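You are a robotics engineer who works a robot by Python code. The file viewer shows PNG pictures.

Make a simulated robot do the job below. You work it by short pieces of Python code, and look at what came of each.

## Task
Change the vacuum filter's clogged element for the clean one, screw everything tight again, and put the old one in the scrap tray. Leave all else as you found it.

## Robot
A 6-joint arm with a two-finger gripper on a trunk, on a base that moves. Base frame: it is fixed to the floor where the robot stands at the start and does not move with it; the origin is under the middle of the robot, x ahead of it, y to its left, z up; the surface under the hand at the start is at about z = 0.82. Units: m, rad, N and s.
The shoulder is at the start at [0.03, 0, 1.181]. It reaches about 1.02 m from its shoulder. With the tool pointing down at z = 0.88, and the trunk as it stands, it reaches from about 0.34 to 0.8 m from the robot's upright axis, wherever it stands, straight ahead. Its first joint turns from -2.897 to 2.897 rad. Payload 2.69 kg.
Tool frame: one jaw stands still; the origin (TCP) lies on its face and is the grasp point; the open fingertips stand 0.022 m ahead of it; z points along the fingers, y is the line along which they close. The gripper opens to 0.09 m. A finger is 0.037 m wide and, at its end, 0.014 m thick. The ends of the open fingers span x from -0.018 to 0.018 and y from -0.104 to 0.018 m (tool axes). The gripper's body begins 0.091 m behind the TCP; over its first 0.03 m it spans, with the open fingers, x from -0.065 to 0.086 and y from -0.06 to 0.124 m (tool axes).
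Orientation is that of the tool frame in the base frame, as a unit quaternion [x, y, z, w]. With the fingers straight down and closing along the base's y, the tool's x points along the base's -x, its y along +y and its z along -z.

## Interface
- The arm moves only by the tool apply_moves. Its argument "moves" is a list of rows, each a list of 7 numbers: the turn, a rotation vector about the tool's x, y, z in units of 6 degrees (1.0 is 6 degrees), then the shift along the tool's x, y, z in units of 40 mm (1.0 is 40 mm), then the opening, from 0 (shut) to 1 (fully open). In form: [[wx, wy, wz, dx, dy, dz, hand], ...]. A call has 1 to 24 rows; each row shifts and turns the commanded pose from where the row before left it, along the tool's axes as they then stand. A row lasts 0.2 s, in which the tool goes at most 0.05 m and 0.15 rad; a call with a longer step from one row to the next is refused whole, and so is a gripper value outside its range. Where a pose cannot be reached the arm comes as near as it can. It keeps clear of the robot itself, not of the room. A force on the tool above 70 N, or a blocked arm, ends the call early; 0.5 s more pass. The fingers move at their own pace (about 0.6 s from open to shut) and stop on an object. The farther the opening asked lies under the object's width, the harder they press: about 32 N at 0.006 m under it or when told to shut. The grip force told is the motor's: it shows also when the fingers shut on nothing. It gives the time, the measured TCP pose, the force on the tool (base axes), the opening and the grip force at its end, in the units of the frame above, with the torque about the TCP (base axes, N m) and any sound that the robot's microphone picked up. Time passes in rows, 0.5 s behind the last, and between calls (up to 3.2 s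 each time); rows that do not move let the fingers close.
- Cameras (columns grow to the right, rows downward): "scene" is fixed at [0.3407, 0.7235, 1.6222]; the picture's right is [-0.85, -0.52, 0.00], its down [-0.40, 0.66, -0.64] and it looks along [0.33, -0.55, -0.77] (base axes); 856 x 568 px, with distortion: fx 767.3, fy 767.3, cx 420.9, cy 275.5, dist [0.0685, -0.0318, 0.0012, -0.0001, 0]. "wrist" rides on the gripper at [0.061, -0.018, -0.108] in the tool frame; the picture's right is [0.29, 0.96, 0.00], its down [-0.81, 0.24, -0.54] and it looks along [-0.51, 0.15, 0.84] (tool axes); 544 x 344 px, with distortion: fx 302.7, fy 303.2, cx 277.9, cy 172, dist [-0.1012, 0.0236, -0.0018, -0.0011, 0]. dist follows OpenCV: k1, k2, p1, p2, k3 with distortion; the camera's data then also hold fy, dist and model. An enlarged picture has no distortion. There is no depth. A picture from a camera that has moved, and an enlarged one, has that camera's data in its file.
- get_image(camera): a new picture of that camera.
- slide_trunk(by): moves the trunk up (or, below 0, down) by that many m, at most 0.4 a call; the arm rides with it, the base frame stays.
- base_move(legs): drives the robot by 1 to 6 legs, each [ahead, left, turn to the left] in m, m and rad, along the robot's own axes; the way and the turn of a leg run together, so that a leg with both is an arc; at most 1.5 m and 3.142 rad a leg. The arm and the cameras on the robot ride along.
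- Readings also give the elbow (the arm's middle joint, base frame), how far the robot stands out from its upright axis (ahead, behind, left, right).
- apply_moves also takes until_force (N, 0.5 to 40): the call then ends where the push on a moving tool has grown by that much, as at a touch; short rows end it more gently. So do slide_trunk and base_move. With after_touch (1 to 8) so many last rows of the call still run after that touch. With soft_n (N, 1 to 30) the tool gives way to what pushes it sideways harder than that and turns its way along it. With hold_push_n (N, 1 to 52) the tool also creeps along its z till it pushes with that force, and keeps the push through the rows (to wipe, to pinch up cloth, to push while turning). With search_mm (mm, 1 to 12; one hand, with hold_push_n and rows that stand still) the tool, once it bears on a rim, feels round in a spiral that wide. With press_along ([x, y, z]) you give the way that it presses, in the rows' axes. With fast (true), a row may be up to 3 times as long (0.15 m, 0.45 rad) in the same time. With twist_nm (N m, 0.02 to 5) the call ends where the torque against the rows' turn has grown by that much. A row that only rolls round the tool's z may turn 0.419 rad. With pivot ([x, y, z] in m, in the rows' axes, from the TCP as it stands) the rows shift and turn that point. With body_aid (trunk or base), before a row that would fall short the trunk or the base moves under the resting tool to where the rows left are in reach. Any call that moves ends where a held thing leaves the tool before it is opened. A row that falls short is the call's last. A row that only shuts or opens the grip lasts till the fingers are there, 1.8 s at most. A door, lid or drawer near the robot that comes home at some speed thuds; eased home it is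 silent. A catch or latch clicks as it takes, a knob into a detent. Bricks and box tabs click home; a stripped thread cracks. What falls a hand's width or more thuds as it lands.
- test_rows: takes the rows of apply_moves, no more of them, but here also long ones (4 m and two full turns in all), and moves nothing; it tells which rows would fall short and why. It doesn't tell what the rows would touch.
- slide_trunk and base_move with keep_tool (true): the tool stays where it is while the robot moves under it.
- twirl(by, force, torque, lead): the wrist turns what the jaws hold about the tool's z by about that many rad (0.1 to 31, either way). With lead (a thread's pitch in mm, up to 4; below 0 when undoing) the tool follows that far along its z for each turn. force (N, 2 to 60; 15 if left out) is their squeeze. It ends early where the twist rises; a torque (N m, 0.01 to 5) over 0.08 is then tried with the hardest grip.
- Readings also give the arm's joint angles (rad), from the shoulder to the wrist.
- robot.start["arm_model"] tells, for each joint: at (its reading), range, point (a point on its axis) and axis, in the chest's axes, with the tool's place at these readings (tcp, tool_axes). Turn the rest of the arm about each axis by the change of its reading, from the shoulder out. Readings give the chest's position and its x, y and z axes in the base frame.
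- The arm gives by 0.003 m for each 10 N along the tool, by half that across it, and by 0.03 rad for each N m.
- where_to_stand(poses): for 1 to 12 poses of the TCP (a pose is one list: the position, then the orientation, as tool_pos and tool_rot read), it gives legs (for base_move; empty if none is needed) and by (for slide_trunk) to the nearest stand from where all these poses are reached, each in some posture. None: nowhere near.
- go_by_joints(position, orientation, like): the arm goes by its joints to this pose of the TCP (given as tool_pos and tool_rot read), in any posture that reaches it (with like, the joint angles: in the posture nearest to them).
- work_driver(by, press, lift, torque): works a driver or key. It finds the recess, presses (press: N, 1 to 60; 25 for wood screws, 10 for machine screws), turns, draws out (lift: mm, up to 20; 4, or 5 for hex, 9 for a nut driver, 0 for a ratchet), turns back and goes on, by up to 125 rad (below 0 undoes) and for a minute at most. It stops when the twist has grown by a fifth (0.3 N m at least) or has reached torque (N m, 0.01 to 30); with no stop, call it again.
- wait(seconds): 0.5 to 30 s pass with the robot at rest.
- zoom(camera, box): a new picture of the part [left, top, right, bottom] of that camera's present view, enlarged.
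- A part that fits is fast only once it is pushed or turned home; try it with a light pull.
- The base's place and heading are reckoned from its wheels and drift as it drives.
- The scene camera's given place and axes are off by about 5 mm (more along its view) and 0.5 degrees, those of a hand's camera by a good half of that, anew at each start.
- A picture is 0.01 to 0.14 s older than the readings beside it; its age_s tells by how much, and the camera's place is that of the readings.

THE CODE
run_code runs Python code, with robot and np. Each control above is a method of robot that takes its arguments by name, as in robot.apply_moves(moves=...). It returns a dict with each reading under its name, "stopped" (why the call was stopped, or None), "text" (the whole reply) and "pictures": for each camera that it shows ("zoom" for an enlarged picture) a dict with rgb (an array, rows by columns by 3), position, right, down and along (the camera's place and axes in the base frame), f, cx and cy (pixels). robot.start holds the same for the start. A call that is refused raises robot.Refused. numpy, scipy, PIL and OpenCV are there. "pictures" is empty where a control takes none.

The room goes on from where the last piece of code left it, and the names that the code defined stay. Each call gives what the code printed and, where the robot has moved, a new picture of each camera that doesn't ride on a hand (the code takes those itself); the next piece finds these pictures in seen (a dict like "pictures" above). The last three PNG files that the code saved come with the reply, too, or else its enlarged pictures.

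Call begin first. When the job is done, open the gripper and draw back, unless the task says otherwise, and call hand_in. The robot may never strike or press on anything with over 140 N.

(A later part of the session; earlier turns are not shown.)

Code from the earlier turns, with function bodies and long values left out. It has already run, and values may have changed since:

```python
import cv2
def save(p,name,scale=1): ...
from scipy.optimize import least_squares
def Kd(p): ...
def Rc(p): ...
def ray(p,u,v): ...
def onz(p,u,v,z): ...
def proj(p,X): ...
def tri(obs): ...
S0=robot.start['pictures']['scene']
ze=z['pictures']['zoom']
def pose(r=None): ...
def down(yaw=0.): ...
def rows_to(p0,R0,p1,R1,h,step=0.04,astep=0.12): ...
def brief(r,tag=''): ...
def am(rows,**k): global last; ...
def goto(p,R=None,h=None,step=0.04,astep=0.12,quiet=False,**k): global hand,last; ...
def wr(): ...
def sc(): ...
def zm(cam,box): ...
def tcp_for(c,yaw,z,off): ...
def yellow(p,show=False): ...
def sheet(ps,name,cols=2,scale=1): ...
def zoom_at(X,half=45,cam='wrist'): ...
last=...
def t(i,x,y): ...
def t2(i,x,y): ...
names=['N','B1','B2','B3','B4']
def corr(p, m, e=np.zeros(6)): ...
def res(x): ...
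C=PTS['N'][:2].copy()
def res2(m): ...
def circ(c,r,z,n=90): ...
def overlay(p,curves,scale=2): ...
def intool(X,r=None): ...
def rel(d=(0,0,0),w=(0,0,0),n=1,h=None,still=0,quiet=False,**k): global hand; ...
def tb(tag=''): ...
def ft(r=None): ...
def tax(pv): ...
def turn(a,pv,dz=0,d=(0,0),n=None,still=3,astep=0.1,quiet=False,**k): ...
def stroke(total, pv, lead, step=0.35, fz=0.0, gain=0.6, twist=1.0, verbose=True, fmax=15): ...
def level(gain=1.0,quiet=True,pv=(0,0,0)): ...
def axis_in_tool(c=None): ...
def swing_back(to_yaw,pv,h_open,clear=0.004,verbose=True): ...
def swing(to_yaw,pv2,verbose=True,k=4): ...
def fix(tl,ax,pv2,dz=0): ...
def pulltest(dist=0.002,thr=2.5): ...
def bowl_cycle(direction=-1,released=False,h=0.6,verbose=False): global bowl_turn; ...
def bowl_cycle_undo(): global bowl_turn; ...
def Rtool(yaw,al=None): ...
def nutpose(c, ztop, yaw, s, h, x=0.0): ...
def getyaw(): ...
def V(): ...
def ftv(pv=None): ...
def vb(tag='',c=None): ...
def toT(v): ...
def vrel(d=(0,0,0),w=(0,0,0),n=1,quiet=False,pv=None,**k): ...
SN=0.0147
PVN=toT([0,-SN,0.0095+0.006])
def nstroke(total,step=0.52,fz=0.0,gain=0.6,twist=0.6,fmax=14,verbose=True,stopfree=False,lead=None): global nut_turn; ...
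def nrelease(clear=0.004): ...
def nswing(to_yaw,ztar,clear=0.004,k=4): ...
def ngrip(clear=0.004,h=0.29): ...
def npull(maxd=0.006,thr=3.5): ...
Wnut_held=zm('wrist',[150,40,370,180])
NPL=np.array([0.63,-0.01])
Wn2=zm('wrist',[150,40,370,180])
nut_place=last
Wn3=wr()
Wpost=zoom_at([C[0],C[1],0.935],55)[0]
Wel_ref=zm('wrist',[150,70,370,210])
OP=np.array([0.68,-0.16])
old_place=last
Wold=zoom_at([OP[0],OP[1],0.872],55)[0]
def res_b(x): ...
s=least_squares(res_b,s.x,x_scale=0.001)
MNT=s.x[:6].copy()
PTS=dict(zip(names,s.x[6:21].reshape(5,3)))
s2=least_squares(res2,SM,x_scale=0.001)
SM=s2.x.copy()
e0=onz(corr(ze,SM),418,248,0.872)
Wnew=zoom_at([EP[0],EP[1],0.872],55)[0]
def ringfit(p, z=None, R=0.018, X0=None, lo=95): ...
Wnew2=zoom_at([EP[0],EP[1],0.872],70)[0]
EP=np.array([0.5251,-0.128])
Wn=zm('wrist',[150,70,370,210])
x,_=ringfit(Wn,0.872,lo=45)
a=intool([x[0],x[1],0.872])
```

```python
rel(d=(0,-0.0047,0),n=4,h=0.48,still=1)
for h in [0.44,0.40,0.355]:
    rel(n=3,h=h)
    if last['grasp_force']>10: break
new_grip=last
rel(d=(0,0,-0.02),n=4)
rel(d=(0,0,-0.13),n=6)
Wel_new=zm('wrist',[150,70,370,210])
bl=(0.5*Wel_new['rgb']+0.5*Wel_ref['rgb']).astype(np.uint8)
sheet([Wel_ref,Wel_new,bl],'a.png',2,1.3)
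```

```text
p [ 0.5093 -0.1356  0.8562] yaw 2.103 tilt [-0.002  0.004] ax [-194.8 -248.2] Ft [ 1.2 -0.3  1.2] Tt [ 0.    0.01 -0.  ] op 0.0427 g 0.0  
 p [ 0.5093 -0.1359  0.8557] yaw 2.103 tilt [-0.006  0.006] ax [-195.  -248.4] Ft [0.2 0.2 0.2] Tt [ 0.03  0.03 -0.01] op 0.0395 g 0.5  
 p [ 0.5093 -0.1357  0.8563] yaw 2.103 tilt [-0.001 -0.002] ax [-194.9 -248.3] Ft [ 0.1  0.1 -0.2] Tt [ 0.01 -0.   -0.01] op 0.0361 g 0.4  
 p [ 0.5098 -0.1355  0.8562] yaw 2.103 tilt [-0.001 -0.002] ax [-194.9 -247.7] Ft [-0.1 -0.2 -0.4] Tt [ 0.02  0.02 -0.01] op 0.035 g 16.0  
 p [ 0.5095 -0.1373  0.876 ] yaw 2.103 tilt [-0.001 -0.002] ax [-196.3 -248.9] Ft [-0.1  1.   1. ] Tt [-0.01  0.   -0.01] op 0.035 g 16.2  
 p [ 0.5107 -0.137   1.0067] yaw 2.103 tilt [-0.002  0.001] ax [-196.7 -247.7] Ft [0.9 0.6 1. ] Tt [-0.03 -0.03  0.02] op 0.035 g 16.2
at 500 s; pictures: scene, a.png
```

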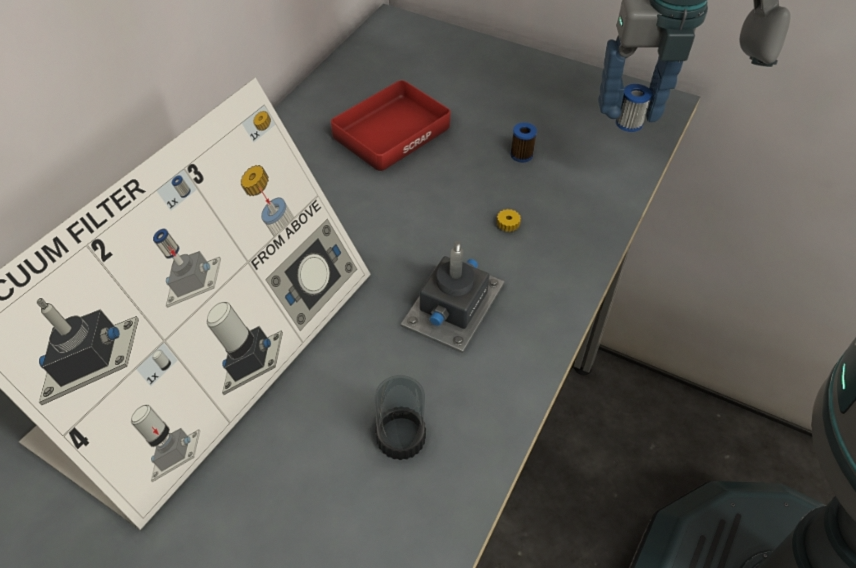

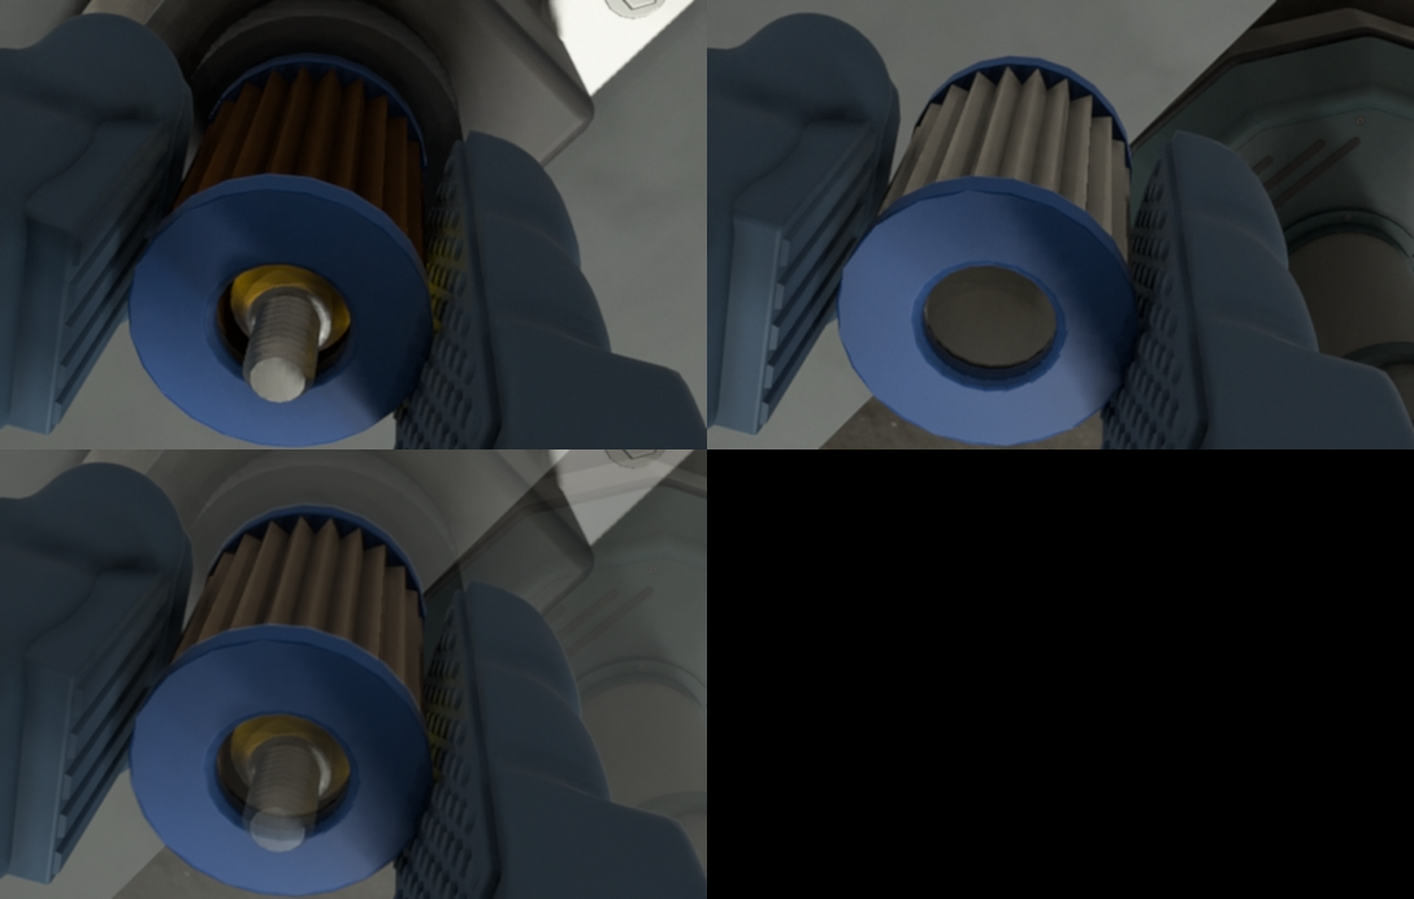

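```python
def settle(target_p,target_R,n=3,gain=0.6):
    for i in range(n):
        p,R=pose(); d=R.inv().apply(target_p-p)*gain; w=(R.inv()*target_R).as_rotvec()*gain
        if np.linalg.norm(d)/gain<0.0006 and np.linalg.norm(w)/gain<0.004: break
        rel(d=d,w=w,quiet=True)
off=(-0.0003,-0.0174)
goto(tcp_for(C,2.1,1.01,off),down(2.1),step=0.03)
goto(tcp_for(C,2.1,0.985,off),down(2.1),step=0.01); settle(tcp_for(C,2.1,0.985,off),down(2.1)); tb()
ims=[zm('scene',[400,190,520,290])]
rel(d=(0,0,0.013),n=7,until_force=3)
settle(tcp_for(C,2.1,pose()[0][2],off),down(2.1),n=2); tb()
ims.append(zm('scene',[400,190,520,290]))
if not last['stopped']:
    rel(d=(0,0,0.022),n=16,until_force=3)
ims.append(zm('scene',[400,190,520,290]))
sheet(ims,'a.png',2,0.8)
```

```text
p [0.6086 0.1482 1.0099] yaw 2.094 z [ 0.0052 -0.003  -1.    ] F [-0.5, -0.6, -0.7] T [0.0, 0.0, -0.03] op 0.035 g 16.0 stop: None
 p [0.6109 0.1493 0.9851] yaw 2.103 z [-0.0042  0.0047 -1.    ] F [-0.4, 0.3, -0.4] T [0.01, 0.0, -0.02] op 0.035 g 16.0 stop: None
 p [0.6089 0.1507 0.9854] yaw 2.094 tilt [-0.003 -0.005] ax [  1.2 -17.1] Ft [-0.2  0.5  0.2] Tt [ 0.02 -0.02  0.01] op 0.035 g 16.2  
 p [0.609  0.151  0.9703] yaw 2.094 tilt [-0.003 -0.005] ax [  1.4 -16.8] Ft [-0.2  0.4  0. ] Tt [-0.02 -0.02  0.05] op 0.035 g 15.8  
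 p [0.6086 0.1494 0.9678] yaw 2.103 tilt [ 0.001 -0.005] ax [  0.4 -18. ] Ft [-0.7  0.5  0.5] Tt [-0.04 -0.    0.04] op 0.035 g 15.9  
 p [0.6106 0.1496 0.9478] yaw 2.103 tilt [ 0.001 -0.005] ax [ -0.5 -16.1] Ft [0.2 1.  0.4] Tt [-0.02 -0.01  0.03] op 0.035 g 15.9
at 512 s; pictures: scene, a.png
```

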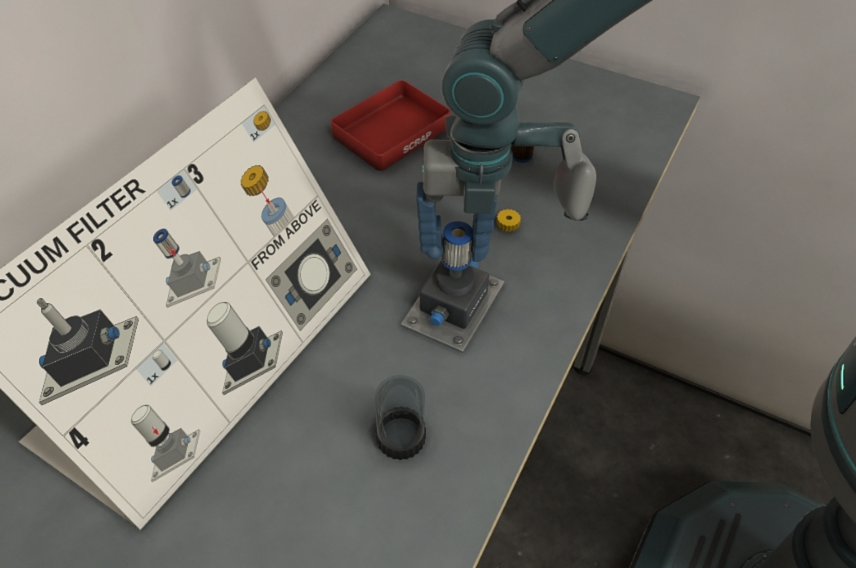

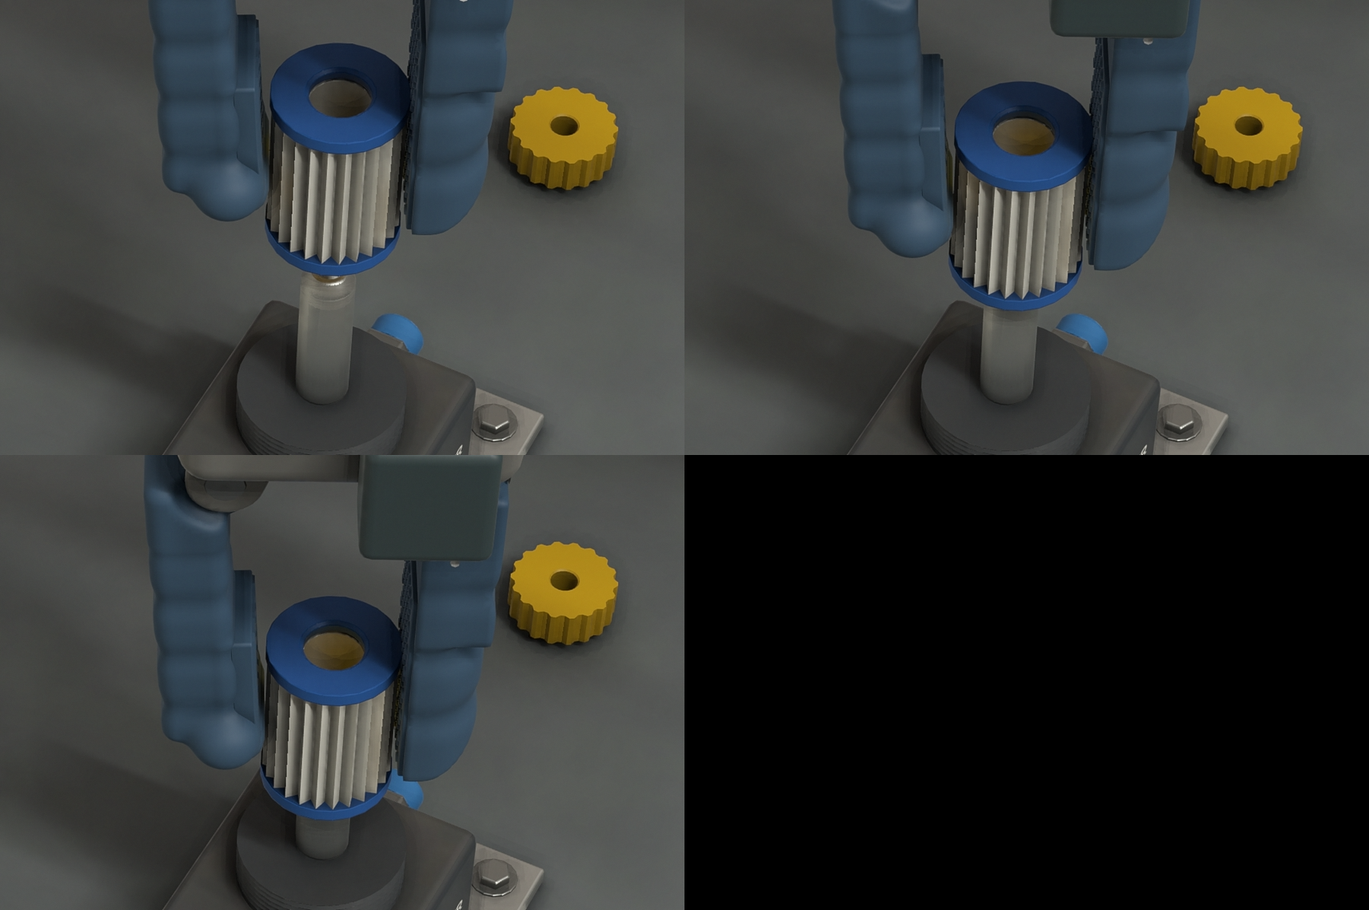

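```python
rel(d=(0,0.0003,0.036),n=20,until_force=4)
rel(d=(0,0,0.0008),n=1,still=3)
Wel_seat=zm('wrist',[150,70,370,210])
sheet([Wel_ref,Wel_seat],'a.png',2,1.3)
save(zm('scene',[410,200,510,300]),'b.png')
```

```text
p [0.6102 0.15   0.9176] yaw 2.103 tilt [ 0.001 -0.003] ax [  0.1 -16.3] Ft [ 0.4  0.3 -1.9] Tt [ 0.    0.04 -0.03] op 0.035 g 15.5 stopped in row 19: the force on the tool changed by as much as was asked; the commanded pose now lies on the row's line, as far along as the tool got 
 p [0.6102 0.15   0.9176] yaw 2.103 tilt [ 0.002 -0.001] ax [  0.1 -16.3] Ft [ 0.2  0.7 -0.9] Tt [-0.05  0.01  0.03] op 0.035 g 15.6
at 517 s; pictures: scene, a.png, b.png
```

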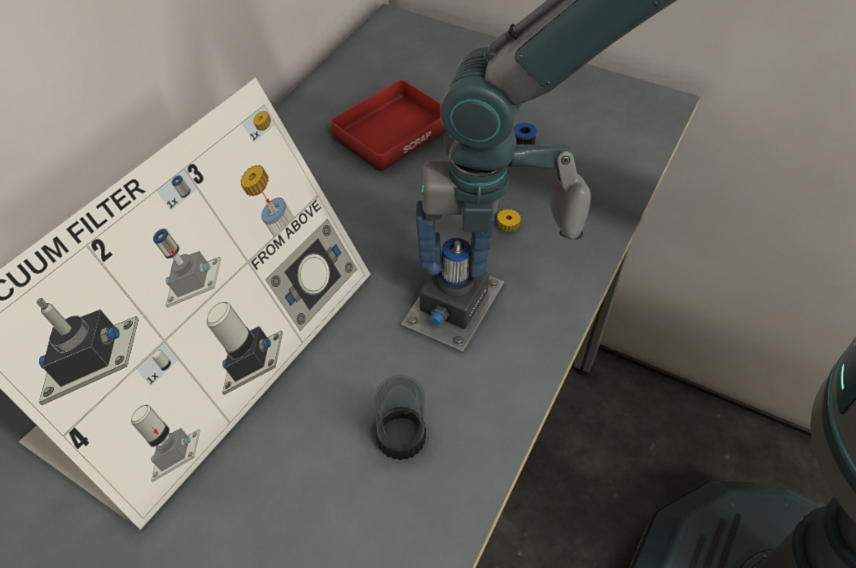

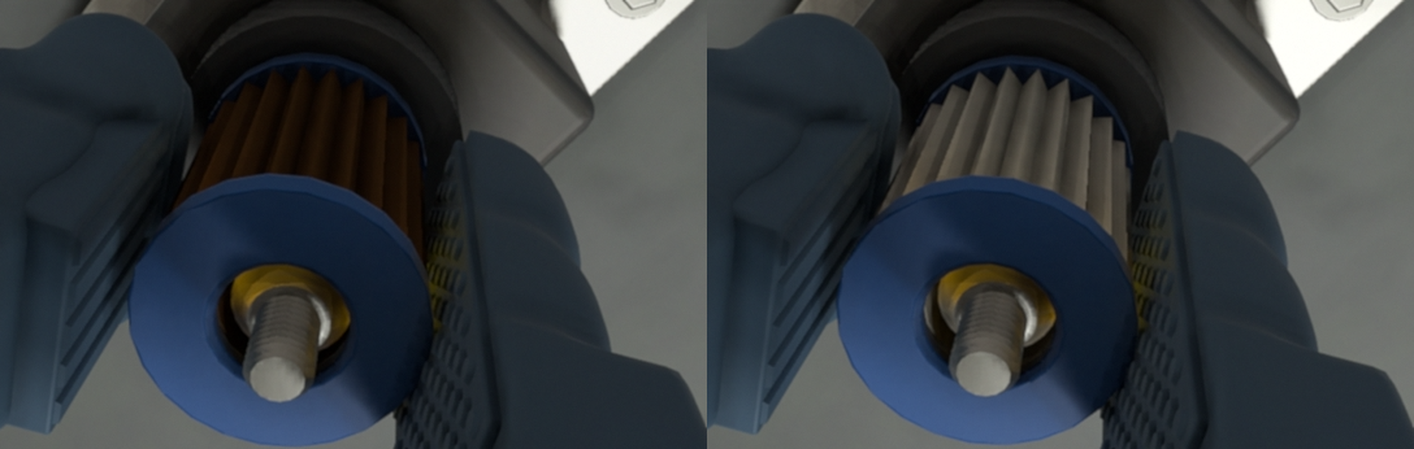

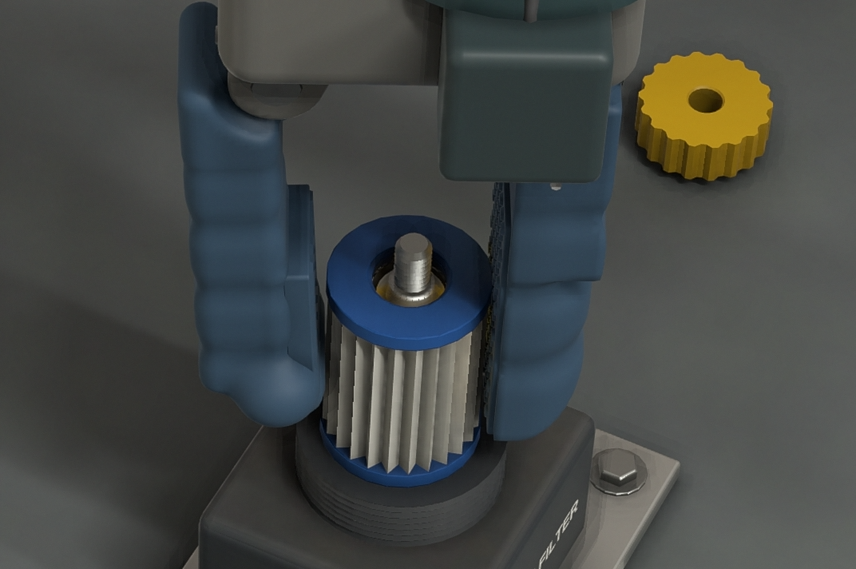

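```python
rel(n=3,h=0.42); rel(d=(0,0.005,0),n=2,h=0.56)
rel(d=(0,0,-0.085),n=5)
Zseat=zm('scene',[410,200,510,300])
ZT=0.8345
print(onz(corr(Wn3,MNT),468.5/2-.25,155.5/2-.25,ZT), pose(nut_place)[0]+pose(nut_place)[1].apply(PVN))
NQ=onz(corr(Wn3,MNT),468.5/2-.25,155.5/2-.25,ZT)[:2]
goto(*nutpose(NQ,0.99,2.1,SN+0.003,0.0093),step=0.03,astep=0.08,h=0.47)
goto(*nutpose(NQ,ZT+0.022,2.1,SN+0.003,0.0093),step=0.025); vb(c=NQ)
Wq=zm('wrist',[150,40,370,180])
def holefit(p,guess,show=None):
    # centre of the dark bore in the yellow top face
    g=cv2.GaussianBlur(p['rgb'][...,0].astype(np.float32),(0,0),1.0)
    c=np.array(guess,float)
    for it in range(3):
        pts=[]
        for a in np.linspace(0,2*np.pi,72,endpoint=False):
            rr=np.arange(8,40,0.25); xs=c[0]+rr*np.cos(a); ys=c[1]+rr*np.sin(a)
            v=cv2.remap(g,xs[None].astype(np.float32),ys[None].astype(np.float32),cv2.INTER_LINEAR)[0]
            d=np.gradient(v); k=np.where(d>0.45*d.max())[0][-1]
            while k>0 and d[k-1]>d[k]: k-=1
            pts.append((xs[k],ys[k]))
        pts=np.array(pts,np.float32)
        for _ in range(3):
            e=cv2.fitEllipse(pts); r=np.linalg.norm(pts-e[0],axis=1); pts=pts[np.abs(r-np.median(r))<max(2.5,0.14*np.median(r))]
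        c=np.array(e[0])
    return c,e
g=proj(corr(Wq,MNT),[NQ[0],NQ[1],ZT])[0]; c,e=holefit(Wq,g); print(g,c,e)
print(onz(corr(Wq,MNT),*c,ZT),NQ)
im=Wq['rgb'].copy(); cv2.ellipse(im,e,(255,0,0),1); save({'rgb':im},'a.png',2)
c0,e0=holefit(Wnut_held,(239,265)); print('held before',c0,e0)
```

```text
p [0.6099 0.15   0.9173] yaw 2.103 tilt [ 0.001 -0.003] ax [  0.2 -16.5] Ft [ 0.2  1.4 -1. ] Tt [-0.02  0.02  0.05] op 0.0381 g 0.0  
 p [0.6058 0.1473 0.9166] yaw 2.103 tilt [-0.    -0.004] ax [ -0.  -21.4] Ft [ 0.4 -0.1  0.5] Tt [0.03 0.02 0.05] op 0.0499 g 0.1  
 p [0.6054 0.1469 1.0017] yaw 2.103 tilt [-0.    -0.004] ax [ -0.2 -22. ] Ft [-0.   0.8  0.6] Tt [0.03 0.02 0.03] op 0.0499 g 0.1  
[ 0.6302 -0.0102  0.8345] [ 0.6292 -0.0111  0.8292]
 p [ 0.6166 -0.0183  0.9973] yaw 2.101 z [-0.1381 -0.0725 -0.9878] F [-0.5, -0.1, -0.3] T [0.0, -0.01, 0.0] op 0.0419 g 0.1 stop: None
 p [ 0.6137 -0.0195  0.8686] yaw 2.100 z [-0.1341 -0.0816 -0.9876] F [0.7, -0.3, 0.6] T [0.0, -0.01, -0.04] op 0.0419 g 0.0 stop: None
 z 0.8686 yaw 2.101 tilt [ 0.001 -0.003] ax [  0.3 -19. ] F [ 0.6 -0.5 -0.6] T [-0.01 -0.    0.03] op 0.0419 g 0.0  
[212.5457 199.8097] [212.8071 203.7775] ((212.80706787109375, 203.7775421142578), (42.566043853759766, 47.423831939697266), 90.11804962158203)
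[ 0.6296 -0.0096  0.8345] [ 0.6302 -0.0102]
held before [239.5762 265.9979] ((239.5762481689453, 265.9979248046875), (46.18645477294922, 52.740413665771484), 86.7215576171875)
at 524 s; pictures: scene, a.png
```

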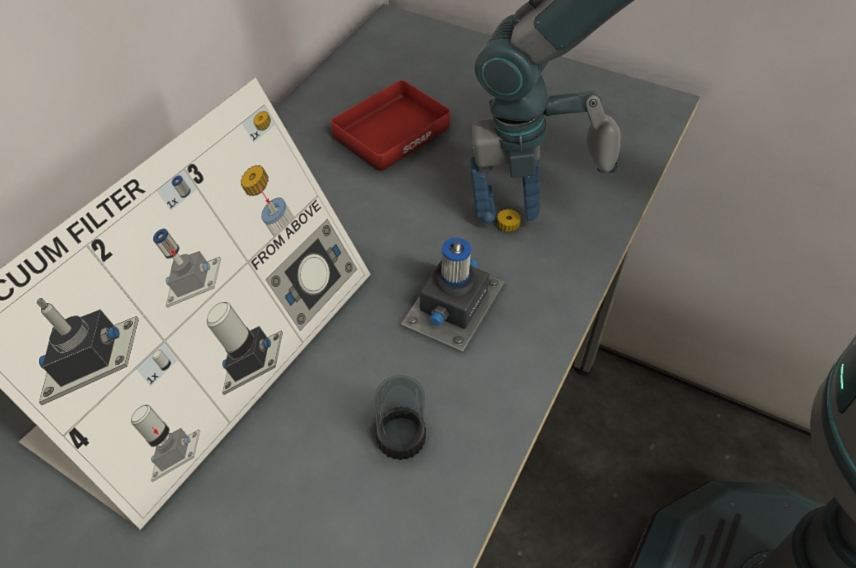

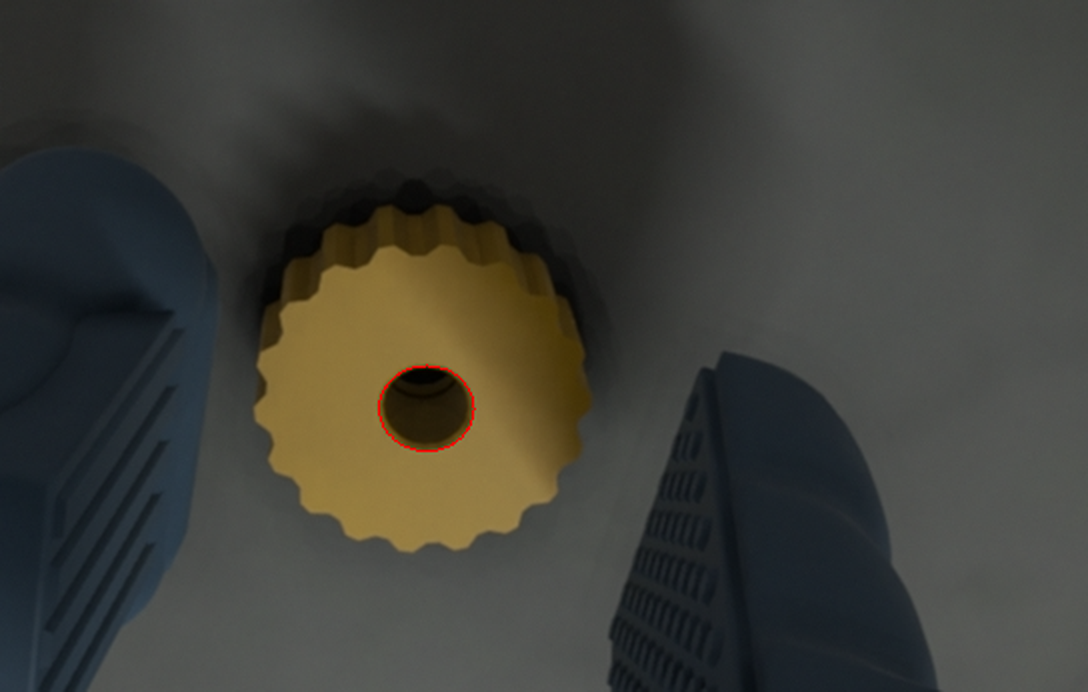

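```python
def nut_in_hand(guess=(238,262),ztop=None):
    p=zm('wrist',[150,40,370,180]); c,e=holefit(p,guess)
    return p,c,e
vrel(d=(0,-0.0005,0.014),n=5,until_force=2.5,quiet=True); vb(c=NQ)
vrel(d=(0,0,0.016),n=16,until_force=2.0,quiet=True); vb(c=NQ)
p,c,e=nut_in_hand((222,255)); print(c,e[1])
X=onz(corr(p,MNT),*c,ZT); a=down(getyaw()).inv().apply(X-pose()[0]); print(a)
vrel(d=(0,0,-0.0005),quiet=True)
vrel(d=(a[0],a[1]+0.0160,0),n=3,h=0.40,still=2,quiet=True); vb(c=NQ)
vrel(d=(0,0,0.005),n=8,until_force=2.0,quiet=True); vb(c=NQ)
p2,c,e=nut_in_hand((232,260)); print(c,e[1])
sheet([p,p2],'a.png',2,1.3)
u,v=proj(corr(S0,SM),[NPL[0],NPL[1],0.835])[0]
save(zm('scene',[u-50,v-35,u+50,v+35]),'b.png')
```

```text
z 0.8534 yaw 2.101 tilt [ 0.001 -0.003] ax [ -0.5 -17.8] F [-0.1  0.3 -1.5] T [-0.   -0.02  0.  ] op 0.0419 g 0.1  
 z 0.8465 yaw 2.100 tilt [0.001 0.002] ax [ -1.9 -18.6] F [-0.8 -0.4 -1.6] T [ 0.08 -0.01  0.01] op 0.0419 g 0.0 stopped in row 10: the force on the tool changed by as much as was ask 
[220.5009 264.5267] (46.157894134521484, 52.57729721069336)
[-0.0028 -0.0187  0.012 ]
 z 0.8463 yaw 2.100 tilt [-0.003 -0.001] ax [  2.4 -15.8] F [ 0.3 -0.2  0.1] T [-0.02 -0.01 -0.01] op 0.0362 g 0.0  
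 z 0.8442 yaw 2.098 tilt [ 0.002 -0.001] ax [  3.2 -15.6] F [ 1.1 -0.9 -1.2] T [ 0.04 -0.01  0.03] op 0.0362 g 0.0 stopped in row 5: the force on the tool changed by as much as was aske 
[237.7814 256.5371] (46.71177291870117, 52.745384216308594)
at 531 s; pictures: scene, a.png, b.png
```

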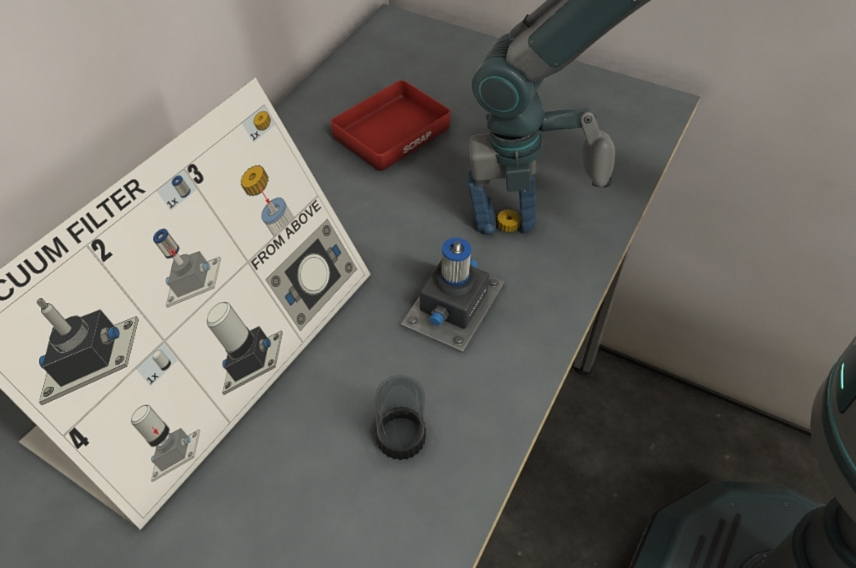

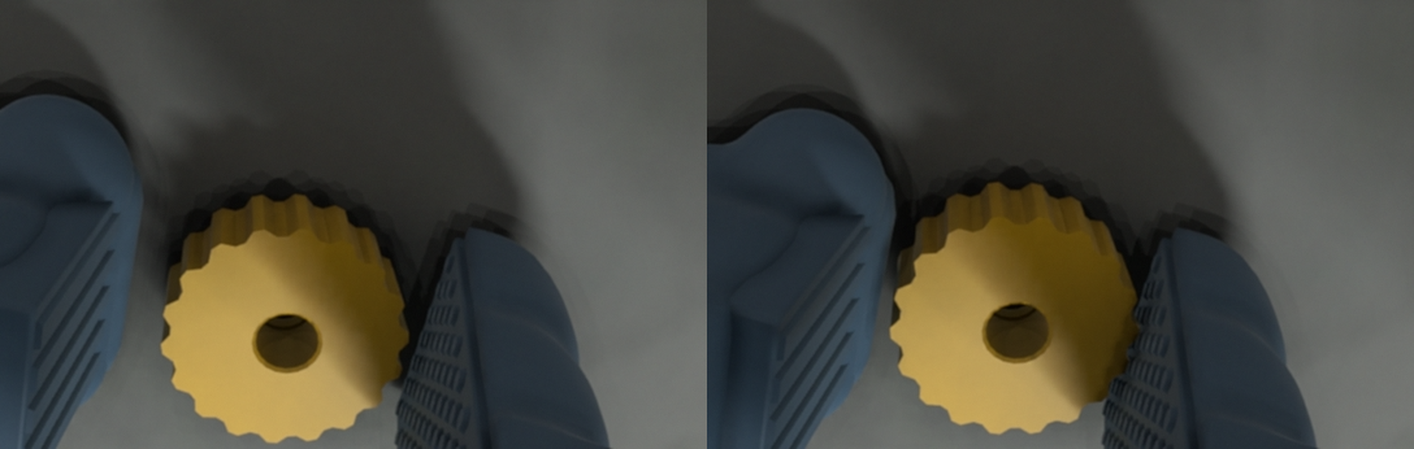

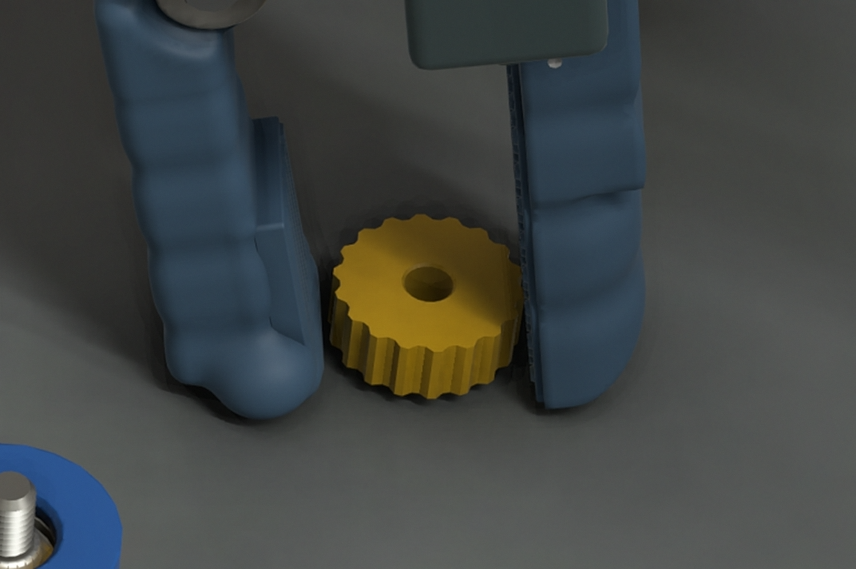

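```python
vrel(d=(0.0015,0,-0.0003),n=2,still=1,quiet=True)
vrel(d=(0,0,0.0008),n=1,h=0.365,still=3,quiet=True); vb(c=NQ)
p,c,e=nut_in_hand((236,260)); print(c,e[1])
vrel(n=3,h=0.33,quiet=True); vb(c=NQ)
vrel(n=3,h=0.29,quiet=True); vb(c=NQ)
p1,c,e=nut_in_hand((238,262)); print(c,e[1])
vrel(d=(0,0,-0.015),n=4,still=2,quiet=True); vb(c=NQ)
p2,c,e=nut_in_hand((238,262)); print(c,e[1])
sheet([Wn2,p1,p2,(0.5*Wn2['rgb']+0.5*p2['rgb']).astype(np.uint8)],'a.png',2,1.3)
save(zm('scene',[u-50,v-45,u+50,v+25]),'b.png')
```

```text
z 0.8445 yaw 2.103 tilt [ 0.004 -0.005] ax [  0.1 -16.4] F [-0.3  0.3 -1.1] T [ 0.01  0.01 -0.01] op 0.0333 g 1.8  
[238.1407 262.8165] (46.70512771606445, 52.32013702392578)
 z 0.8440 yaw 2.102 tilt [ 0.002 -0.004] ax [  2.3 -15.6] F [-0.1  0.  -0.9] T [-0.03  0.    0.01] op 0.0325 g 16.6  
 z 0.8440 yaw 2.102 tilt [ 0.002 -0.004] ax [  1.9 -15.6] F [-0.2  0.  -1.1] T [-0.02 -0.03  0.03] op 0.0322 g 30.6  
[241.5542 263.6904] (46.191654205322266, 52.97867202758789)
 z 0.8584 yaw 2.102 tilt [ 0.001 -0.003] ax [ -0.1 -16.5] F [-0.   0.1  0.2] T [0.   0.05 0.01] op 0.0322 g 30.7  
[241.3517 263.1812] (46.49164962768555, 52.26837158203125)
at 536 s; pictures: scene, a.png, b.png
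```

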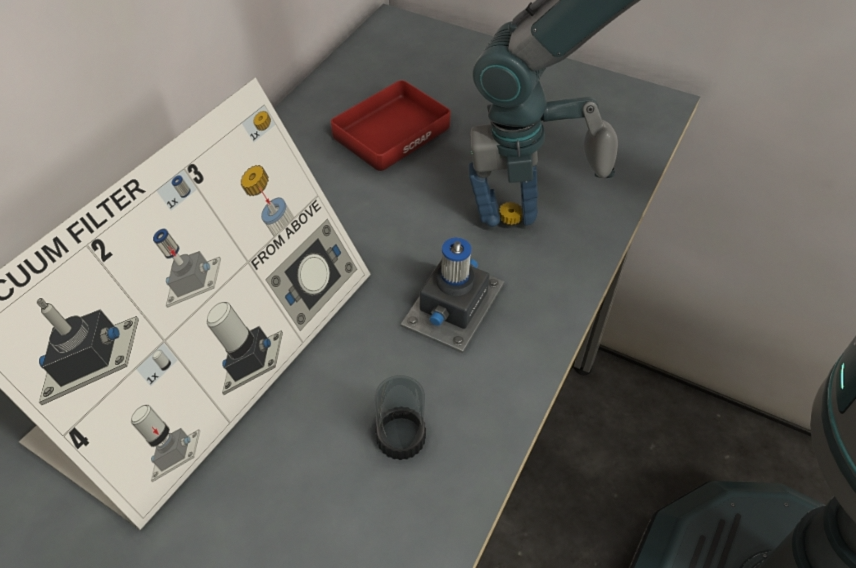

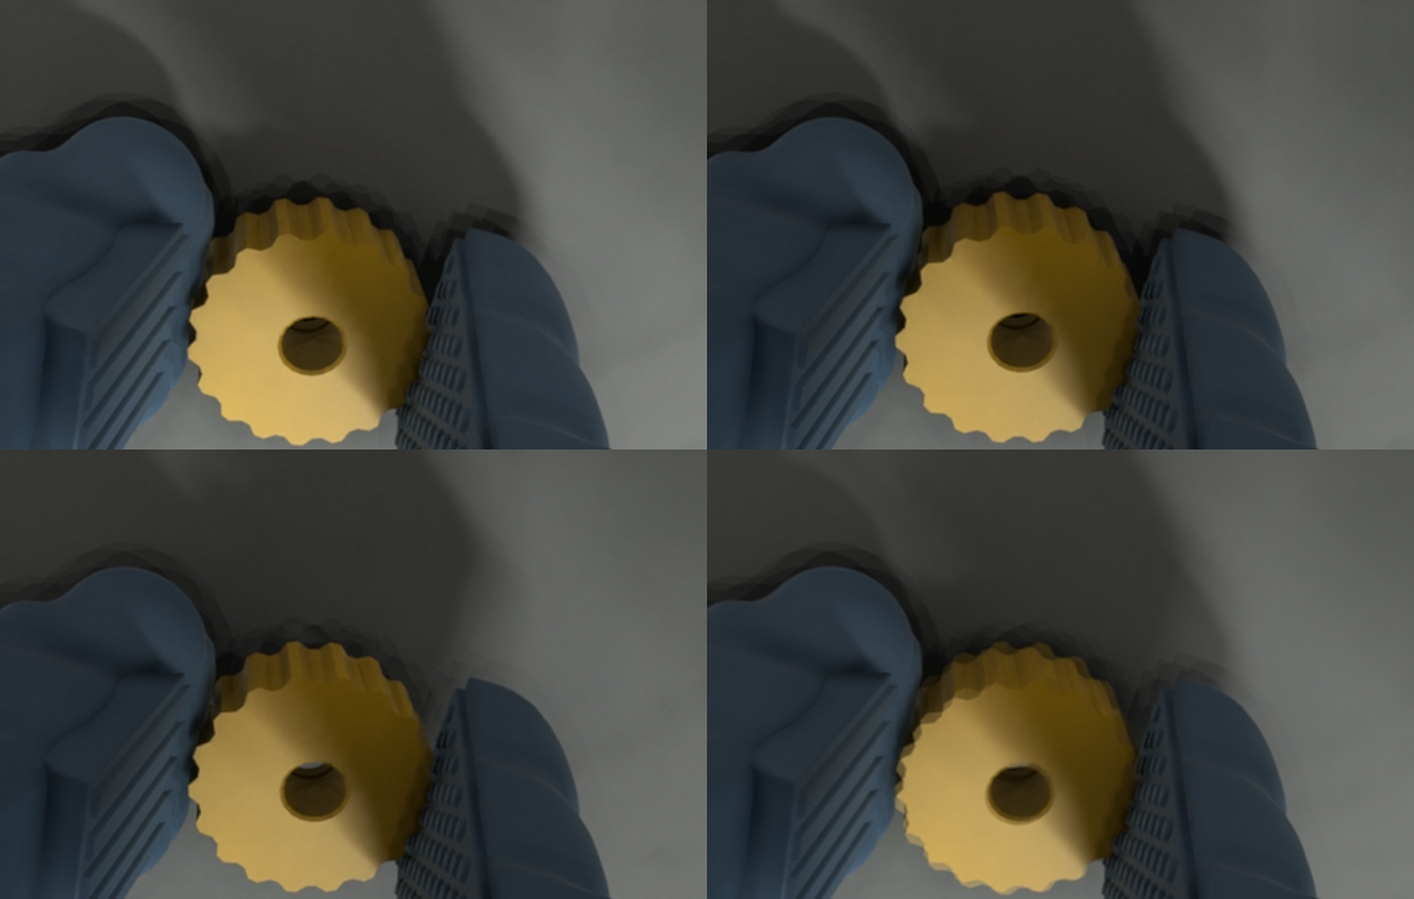

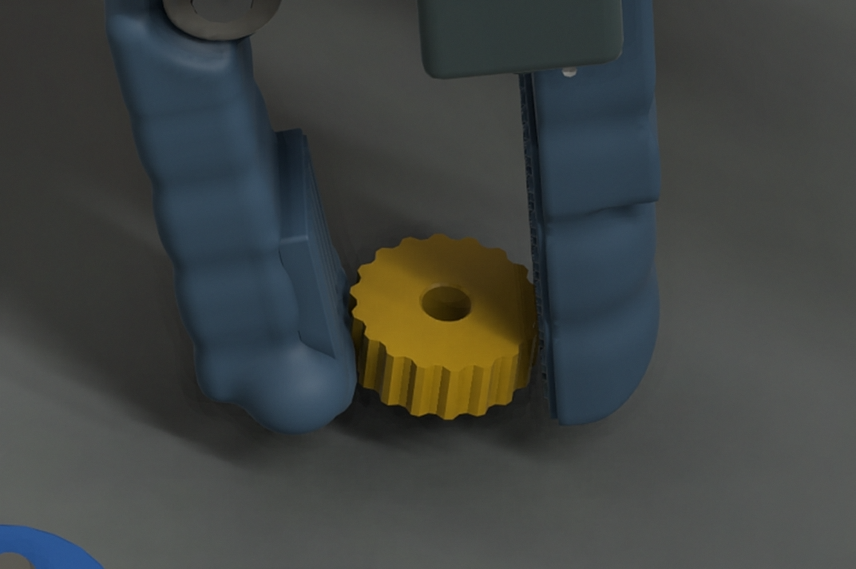

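```python
Wn_now=p2
vrel(d=(0,0,-0.14),n=7,quiet=True)
YS=2.7
def ntarget(z,yaw=None,x=0.0,s=0.0142):
    yaw=YS if yaw is None else yaw
    return nutpose(C,z-0.0093,yaw,s,0.0093,x)
goto(*ntarget(1.0),step=0.025,astep=0.08); vb()
goto(*ntarget(0.972),step=0.01); settle(*ntarget(0.972),n=2,gain=0.5); vb()
Zs=zm('scene',[410,200,510,270]); Ws=zm('wrist',[150,40,370,180])
def scene_nut(Zs,z):
    q=corr(Zs,SM); ref=onz(q,409,322,0.9475)
    g=proj(q,[ref[0],ref[1],z])[0]; c,e=holefit(Zs,g)
    X=onz(q,*c,z); return (X-ref)[:2],c,e
d,c,e=scene_nut(Zs,pose()[0][2]-0.0098); print('nut off axis (base) mm',d*1000,c,e[1], 'in hand axes',down(getyaw()).inv().apply([d[0],d[1],0])*1000)
im=Zs['rgb'].copy(); cv2.ellipse(im,e,(255,0,0),1); save({'rgb':im},'a.png'); save(Ws,'b.png',2)
print(holefit(Ws,(240,263)))
```

```text
p [0.6187 0.1455 1.0004] yaw 2.699 z [-0.0627 -0.1331 -0.9891] F [-0.5, -0.3, 0.2] T [0.03, -0.04, 0.02] op 0.0322 g 30.6 stop: None
 z 1.0004 yaw 2.699 tilt [0.004 0.008] ax [ -0.4 -13.9] F [-0.3  0.5 -0.2] T [ 0.05  0.03 -0.02] op 0.0322 g 30.6  
 p [0.6182 0.1445 0.9716] yaw 2.696 z [-0.0683 -0.1481 -0.9866] F [-0.4, 0.5, 0.0] T [0.01, 0.01, 0.02] op 0.0322 g 30.4 stop: None
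 z 0.9730 yaw 2.697 tilt [-0.001 -0.007] ax [  1. -14.] F [-0.3 -0.4 -0.1] T [-0.01  0.03  0.  ] op 0.0322 g 30.7  
nut off axis (base) mm [0.2705 0.006 ] [412.2838 248.7498] (44.01335525512695, 59.032798767089844) in hand axes [ 0.2416 -0.1219  0.    ]
(array([241.7984, 263.1873]), ((241.79837036132812, 263.1872863769531), (47.112945556640625, 52.89141082763672), 87.07868194580078))
at 543 s; pictures: scene, a.png, b.png
```

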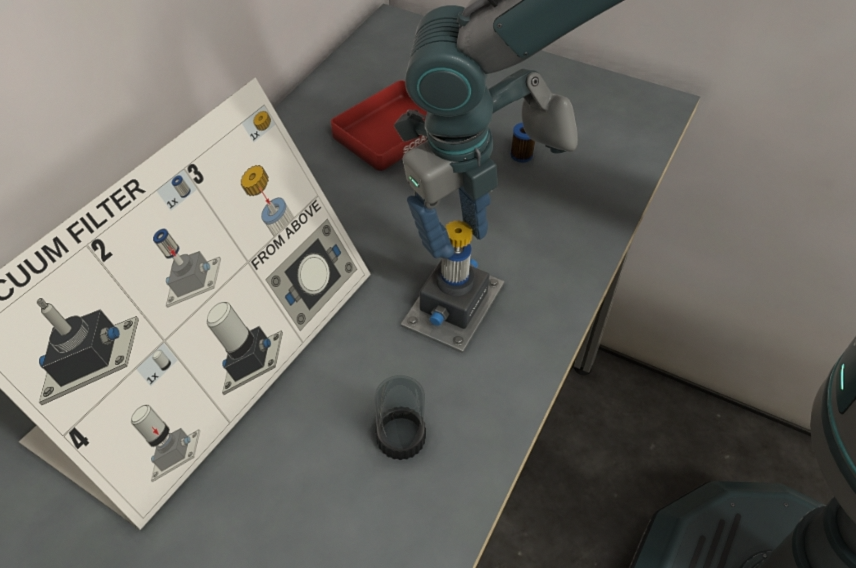

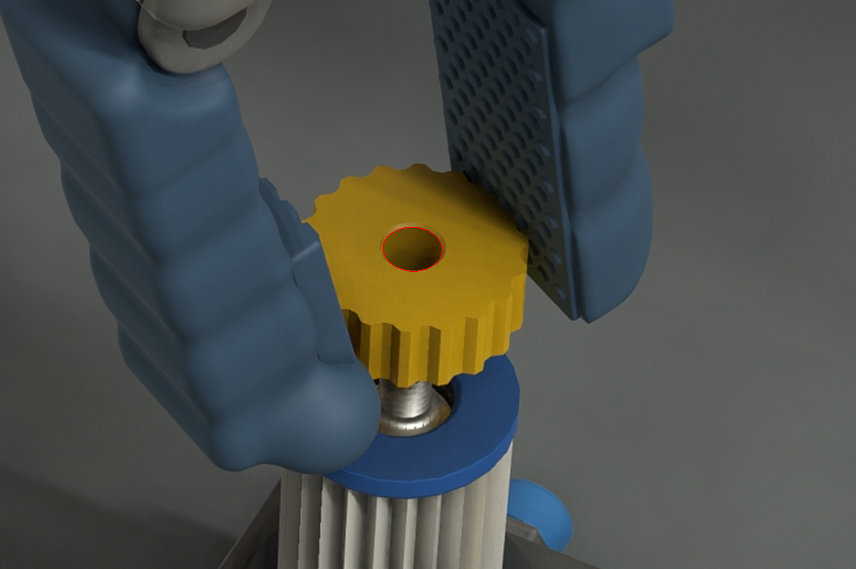

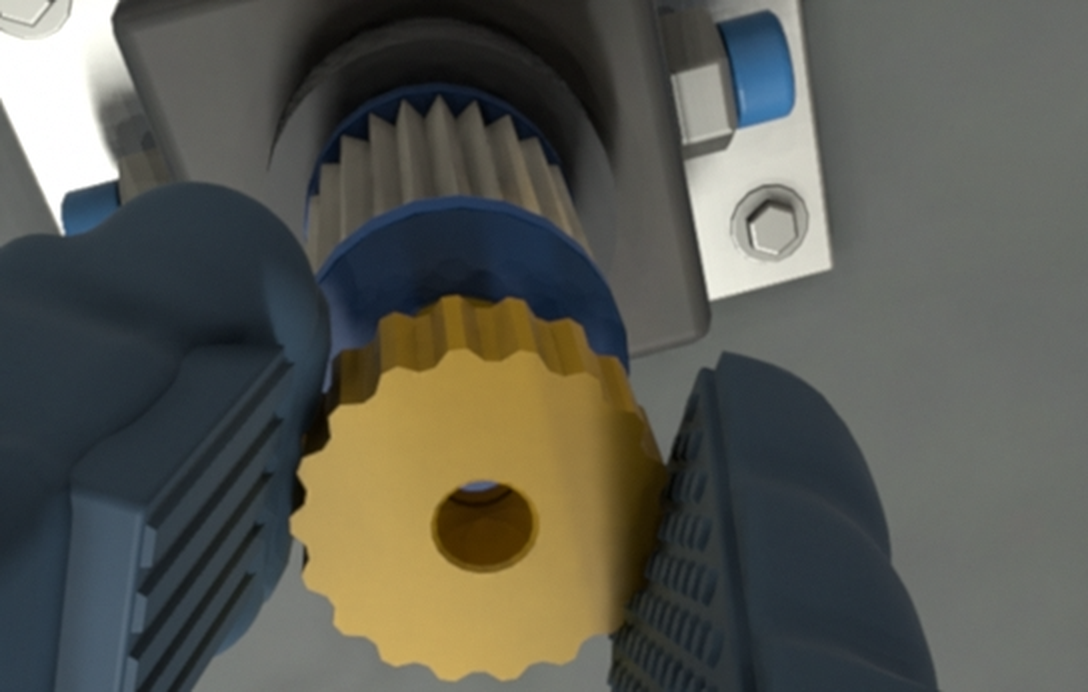

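```python
vrel(d=(-0.0002,0,0.016),n=20,until_force=2.5)
vrel(n=3)
Zs=zm('scene',[410,200,510,270]); Ws=zm('wrist',[150,40,370,180])
d,c,e=scene_nut(Zs,pose()[0][2]-0.0098); print('nut off axis (base) mm',d*1000,c,e[1])
print(holefit(Ws,(240,263)))
save(Zs,'a.png'); save(Ws,'b.png',2)
```

```text
z 0.9603 yaw 2.701 tilt [-0.001 -0.005] ax [ -0.3 -14.1] F [-1.2  0.  -0.7] T [-0.01  0.01 -0.03] op 0.0322 g 30.7 stopped in row 17: the force on the tool changed by as much as was ask 
 z 0.9603 yaw 2.701 tilt [-0.005 -0.004] ax [ -0.3 -14.1] F [-1.2  0.3 -0.8] T [-0.03 -0.03 -0.  ] op 0.0322 g 31.2  
nut off axis (base) mm [ 0.1951 -0.5316] [410.5713 305.5518] (44.593894958496094, 57.462371826171875)
(array([242.05  , 262.9584]), ((242.050048828125, 262.9583740234375), (45.700836181640625, 53.4561767578125), 86.99076080322266))
at 547 s; pictures: scene, a.png, b.png
```

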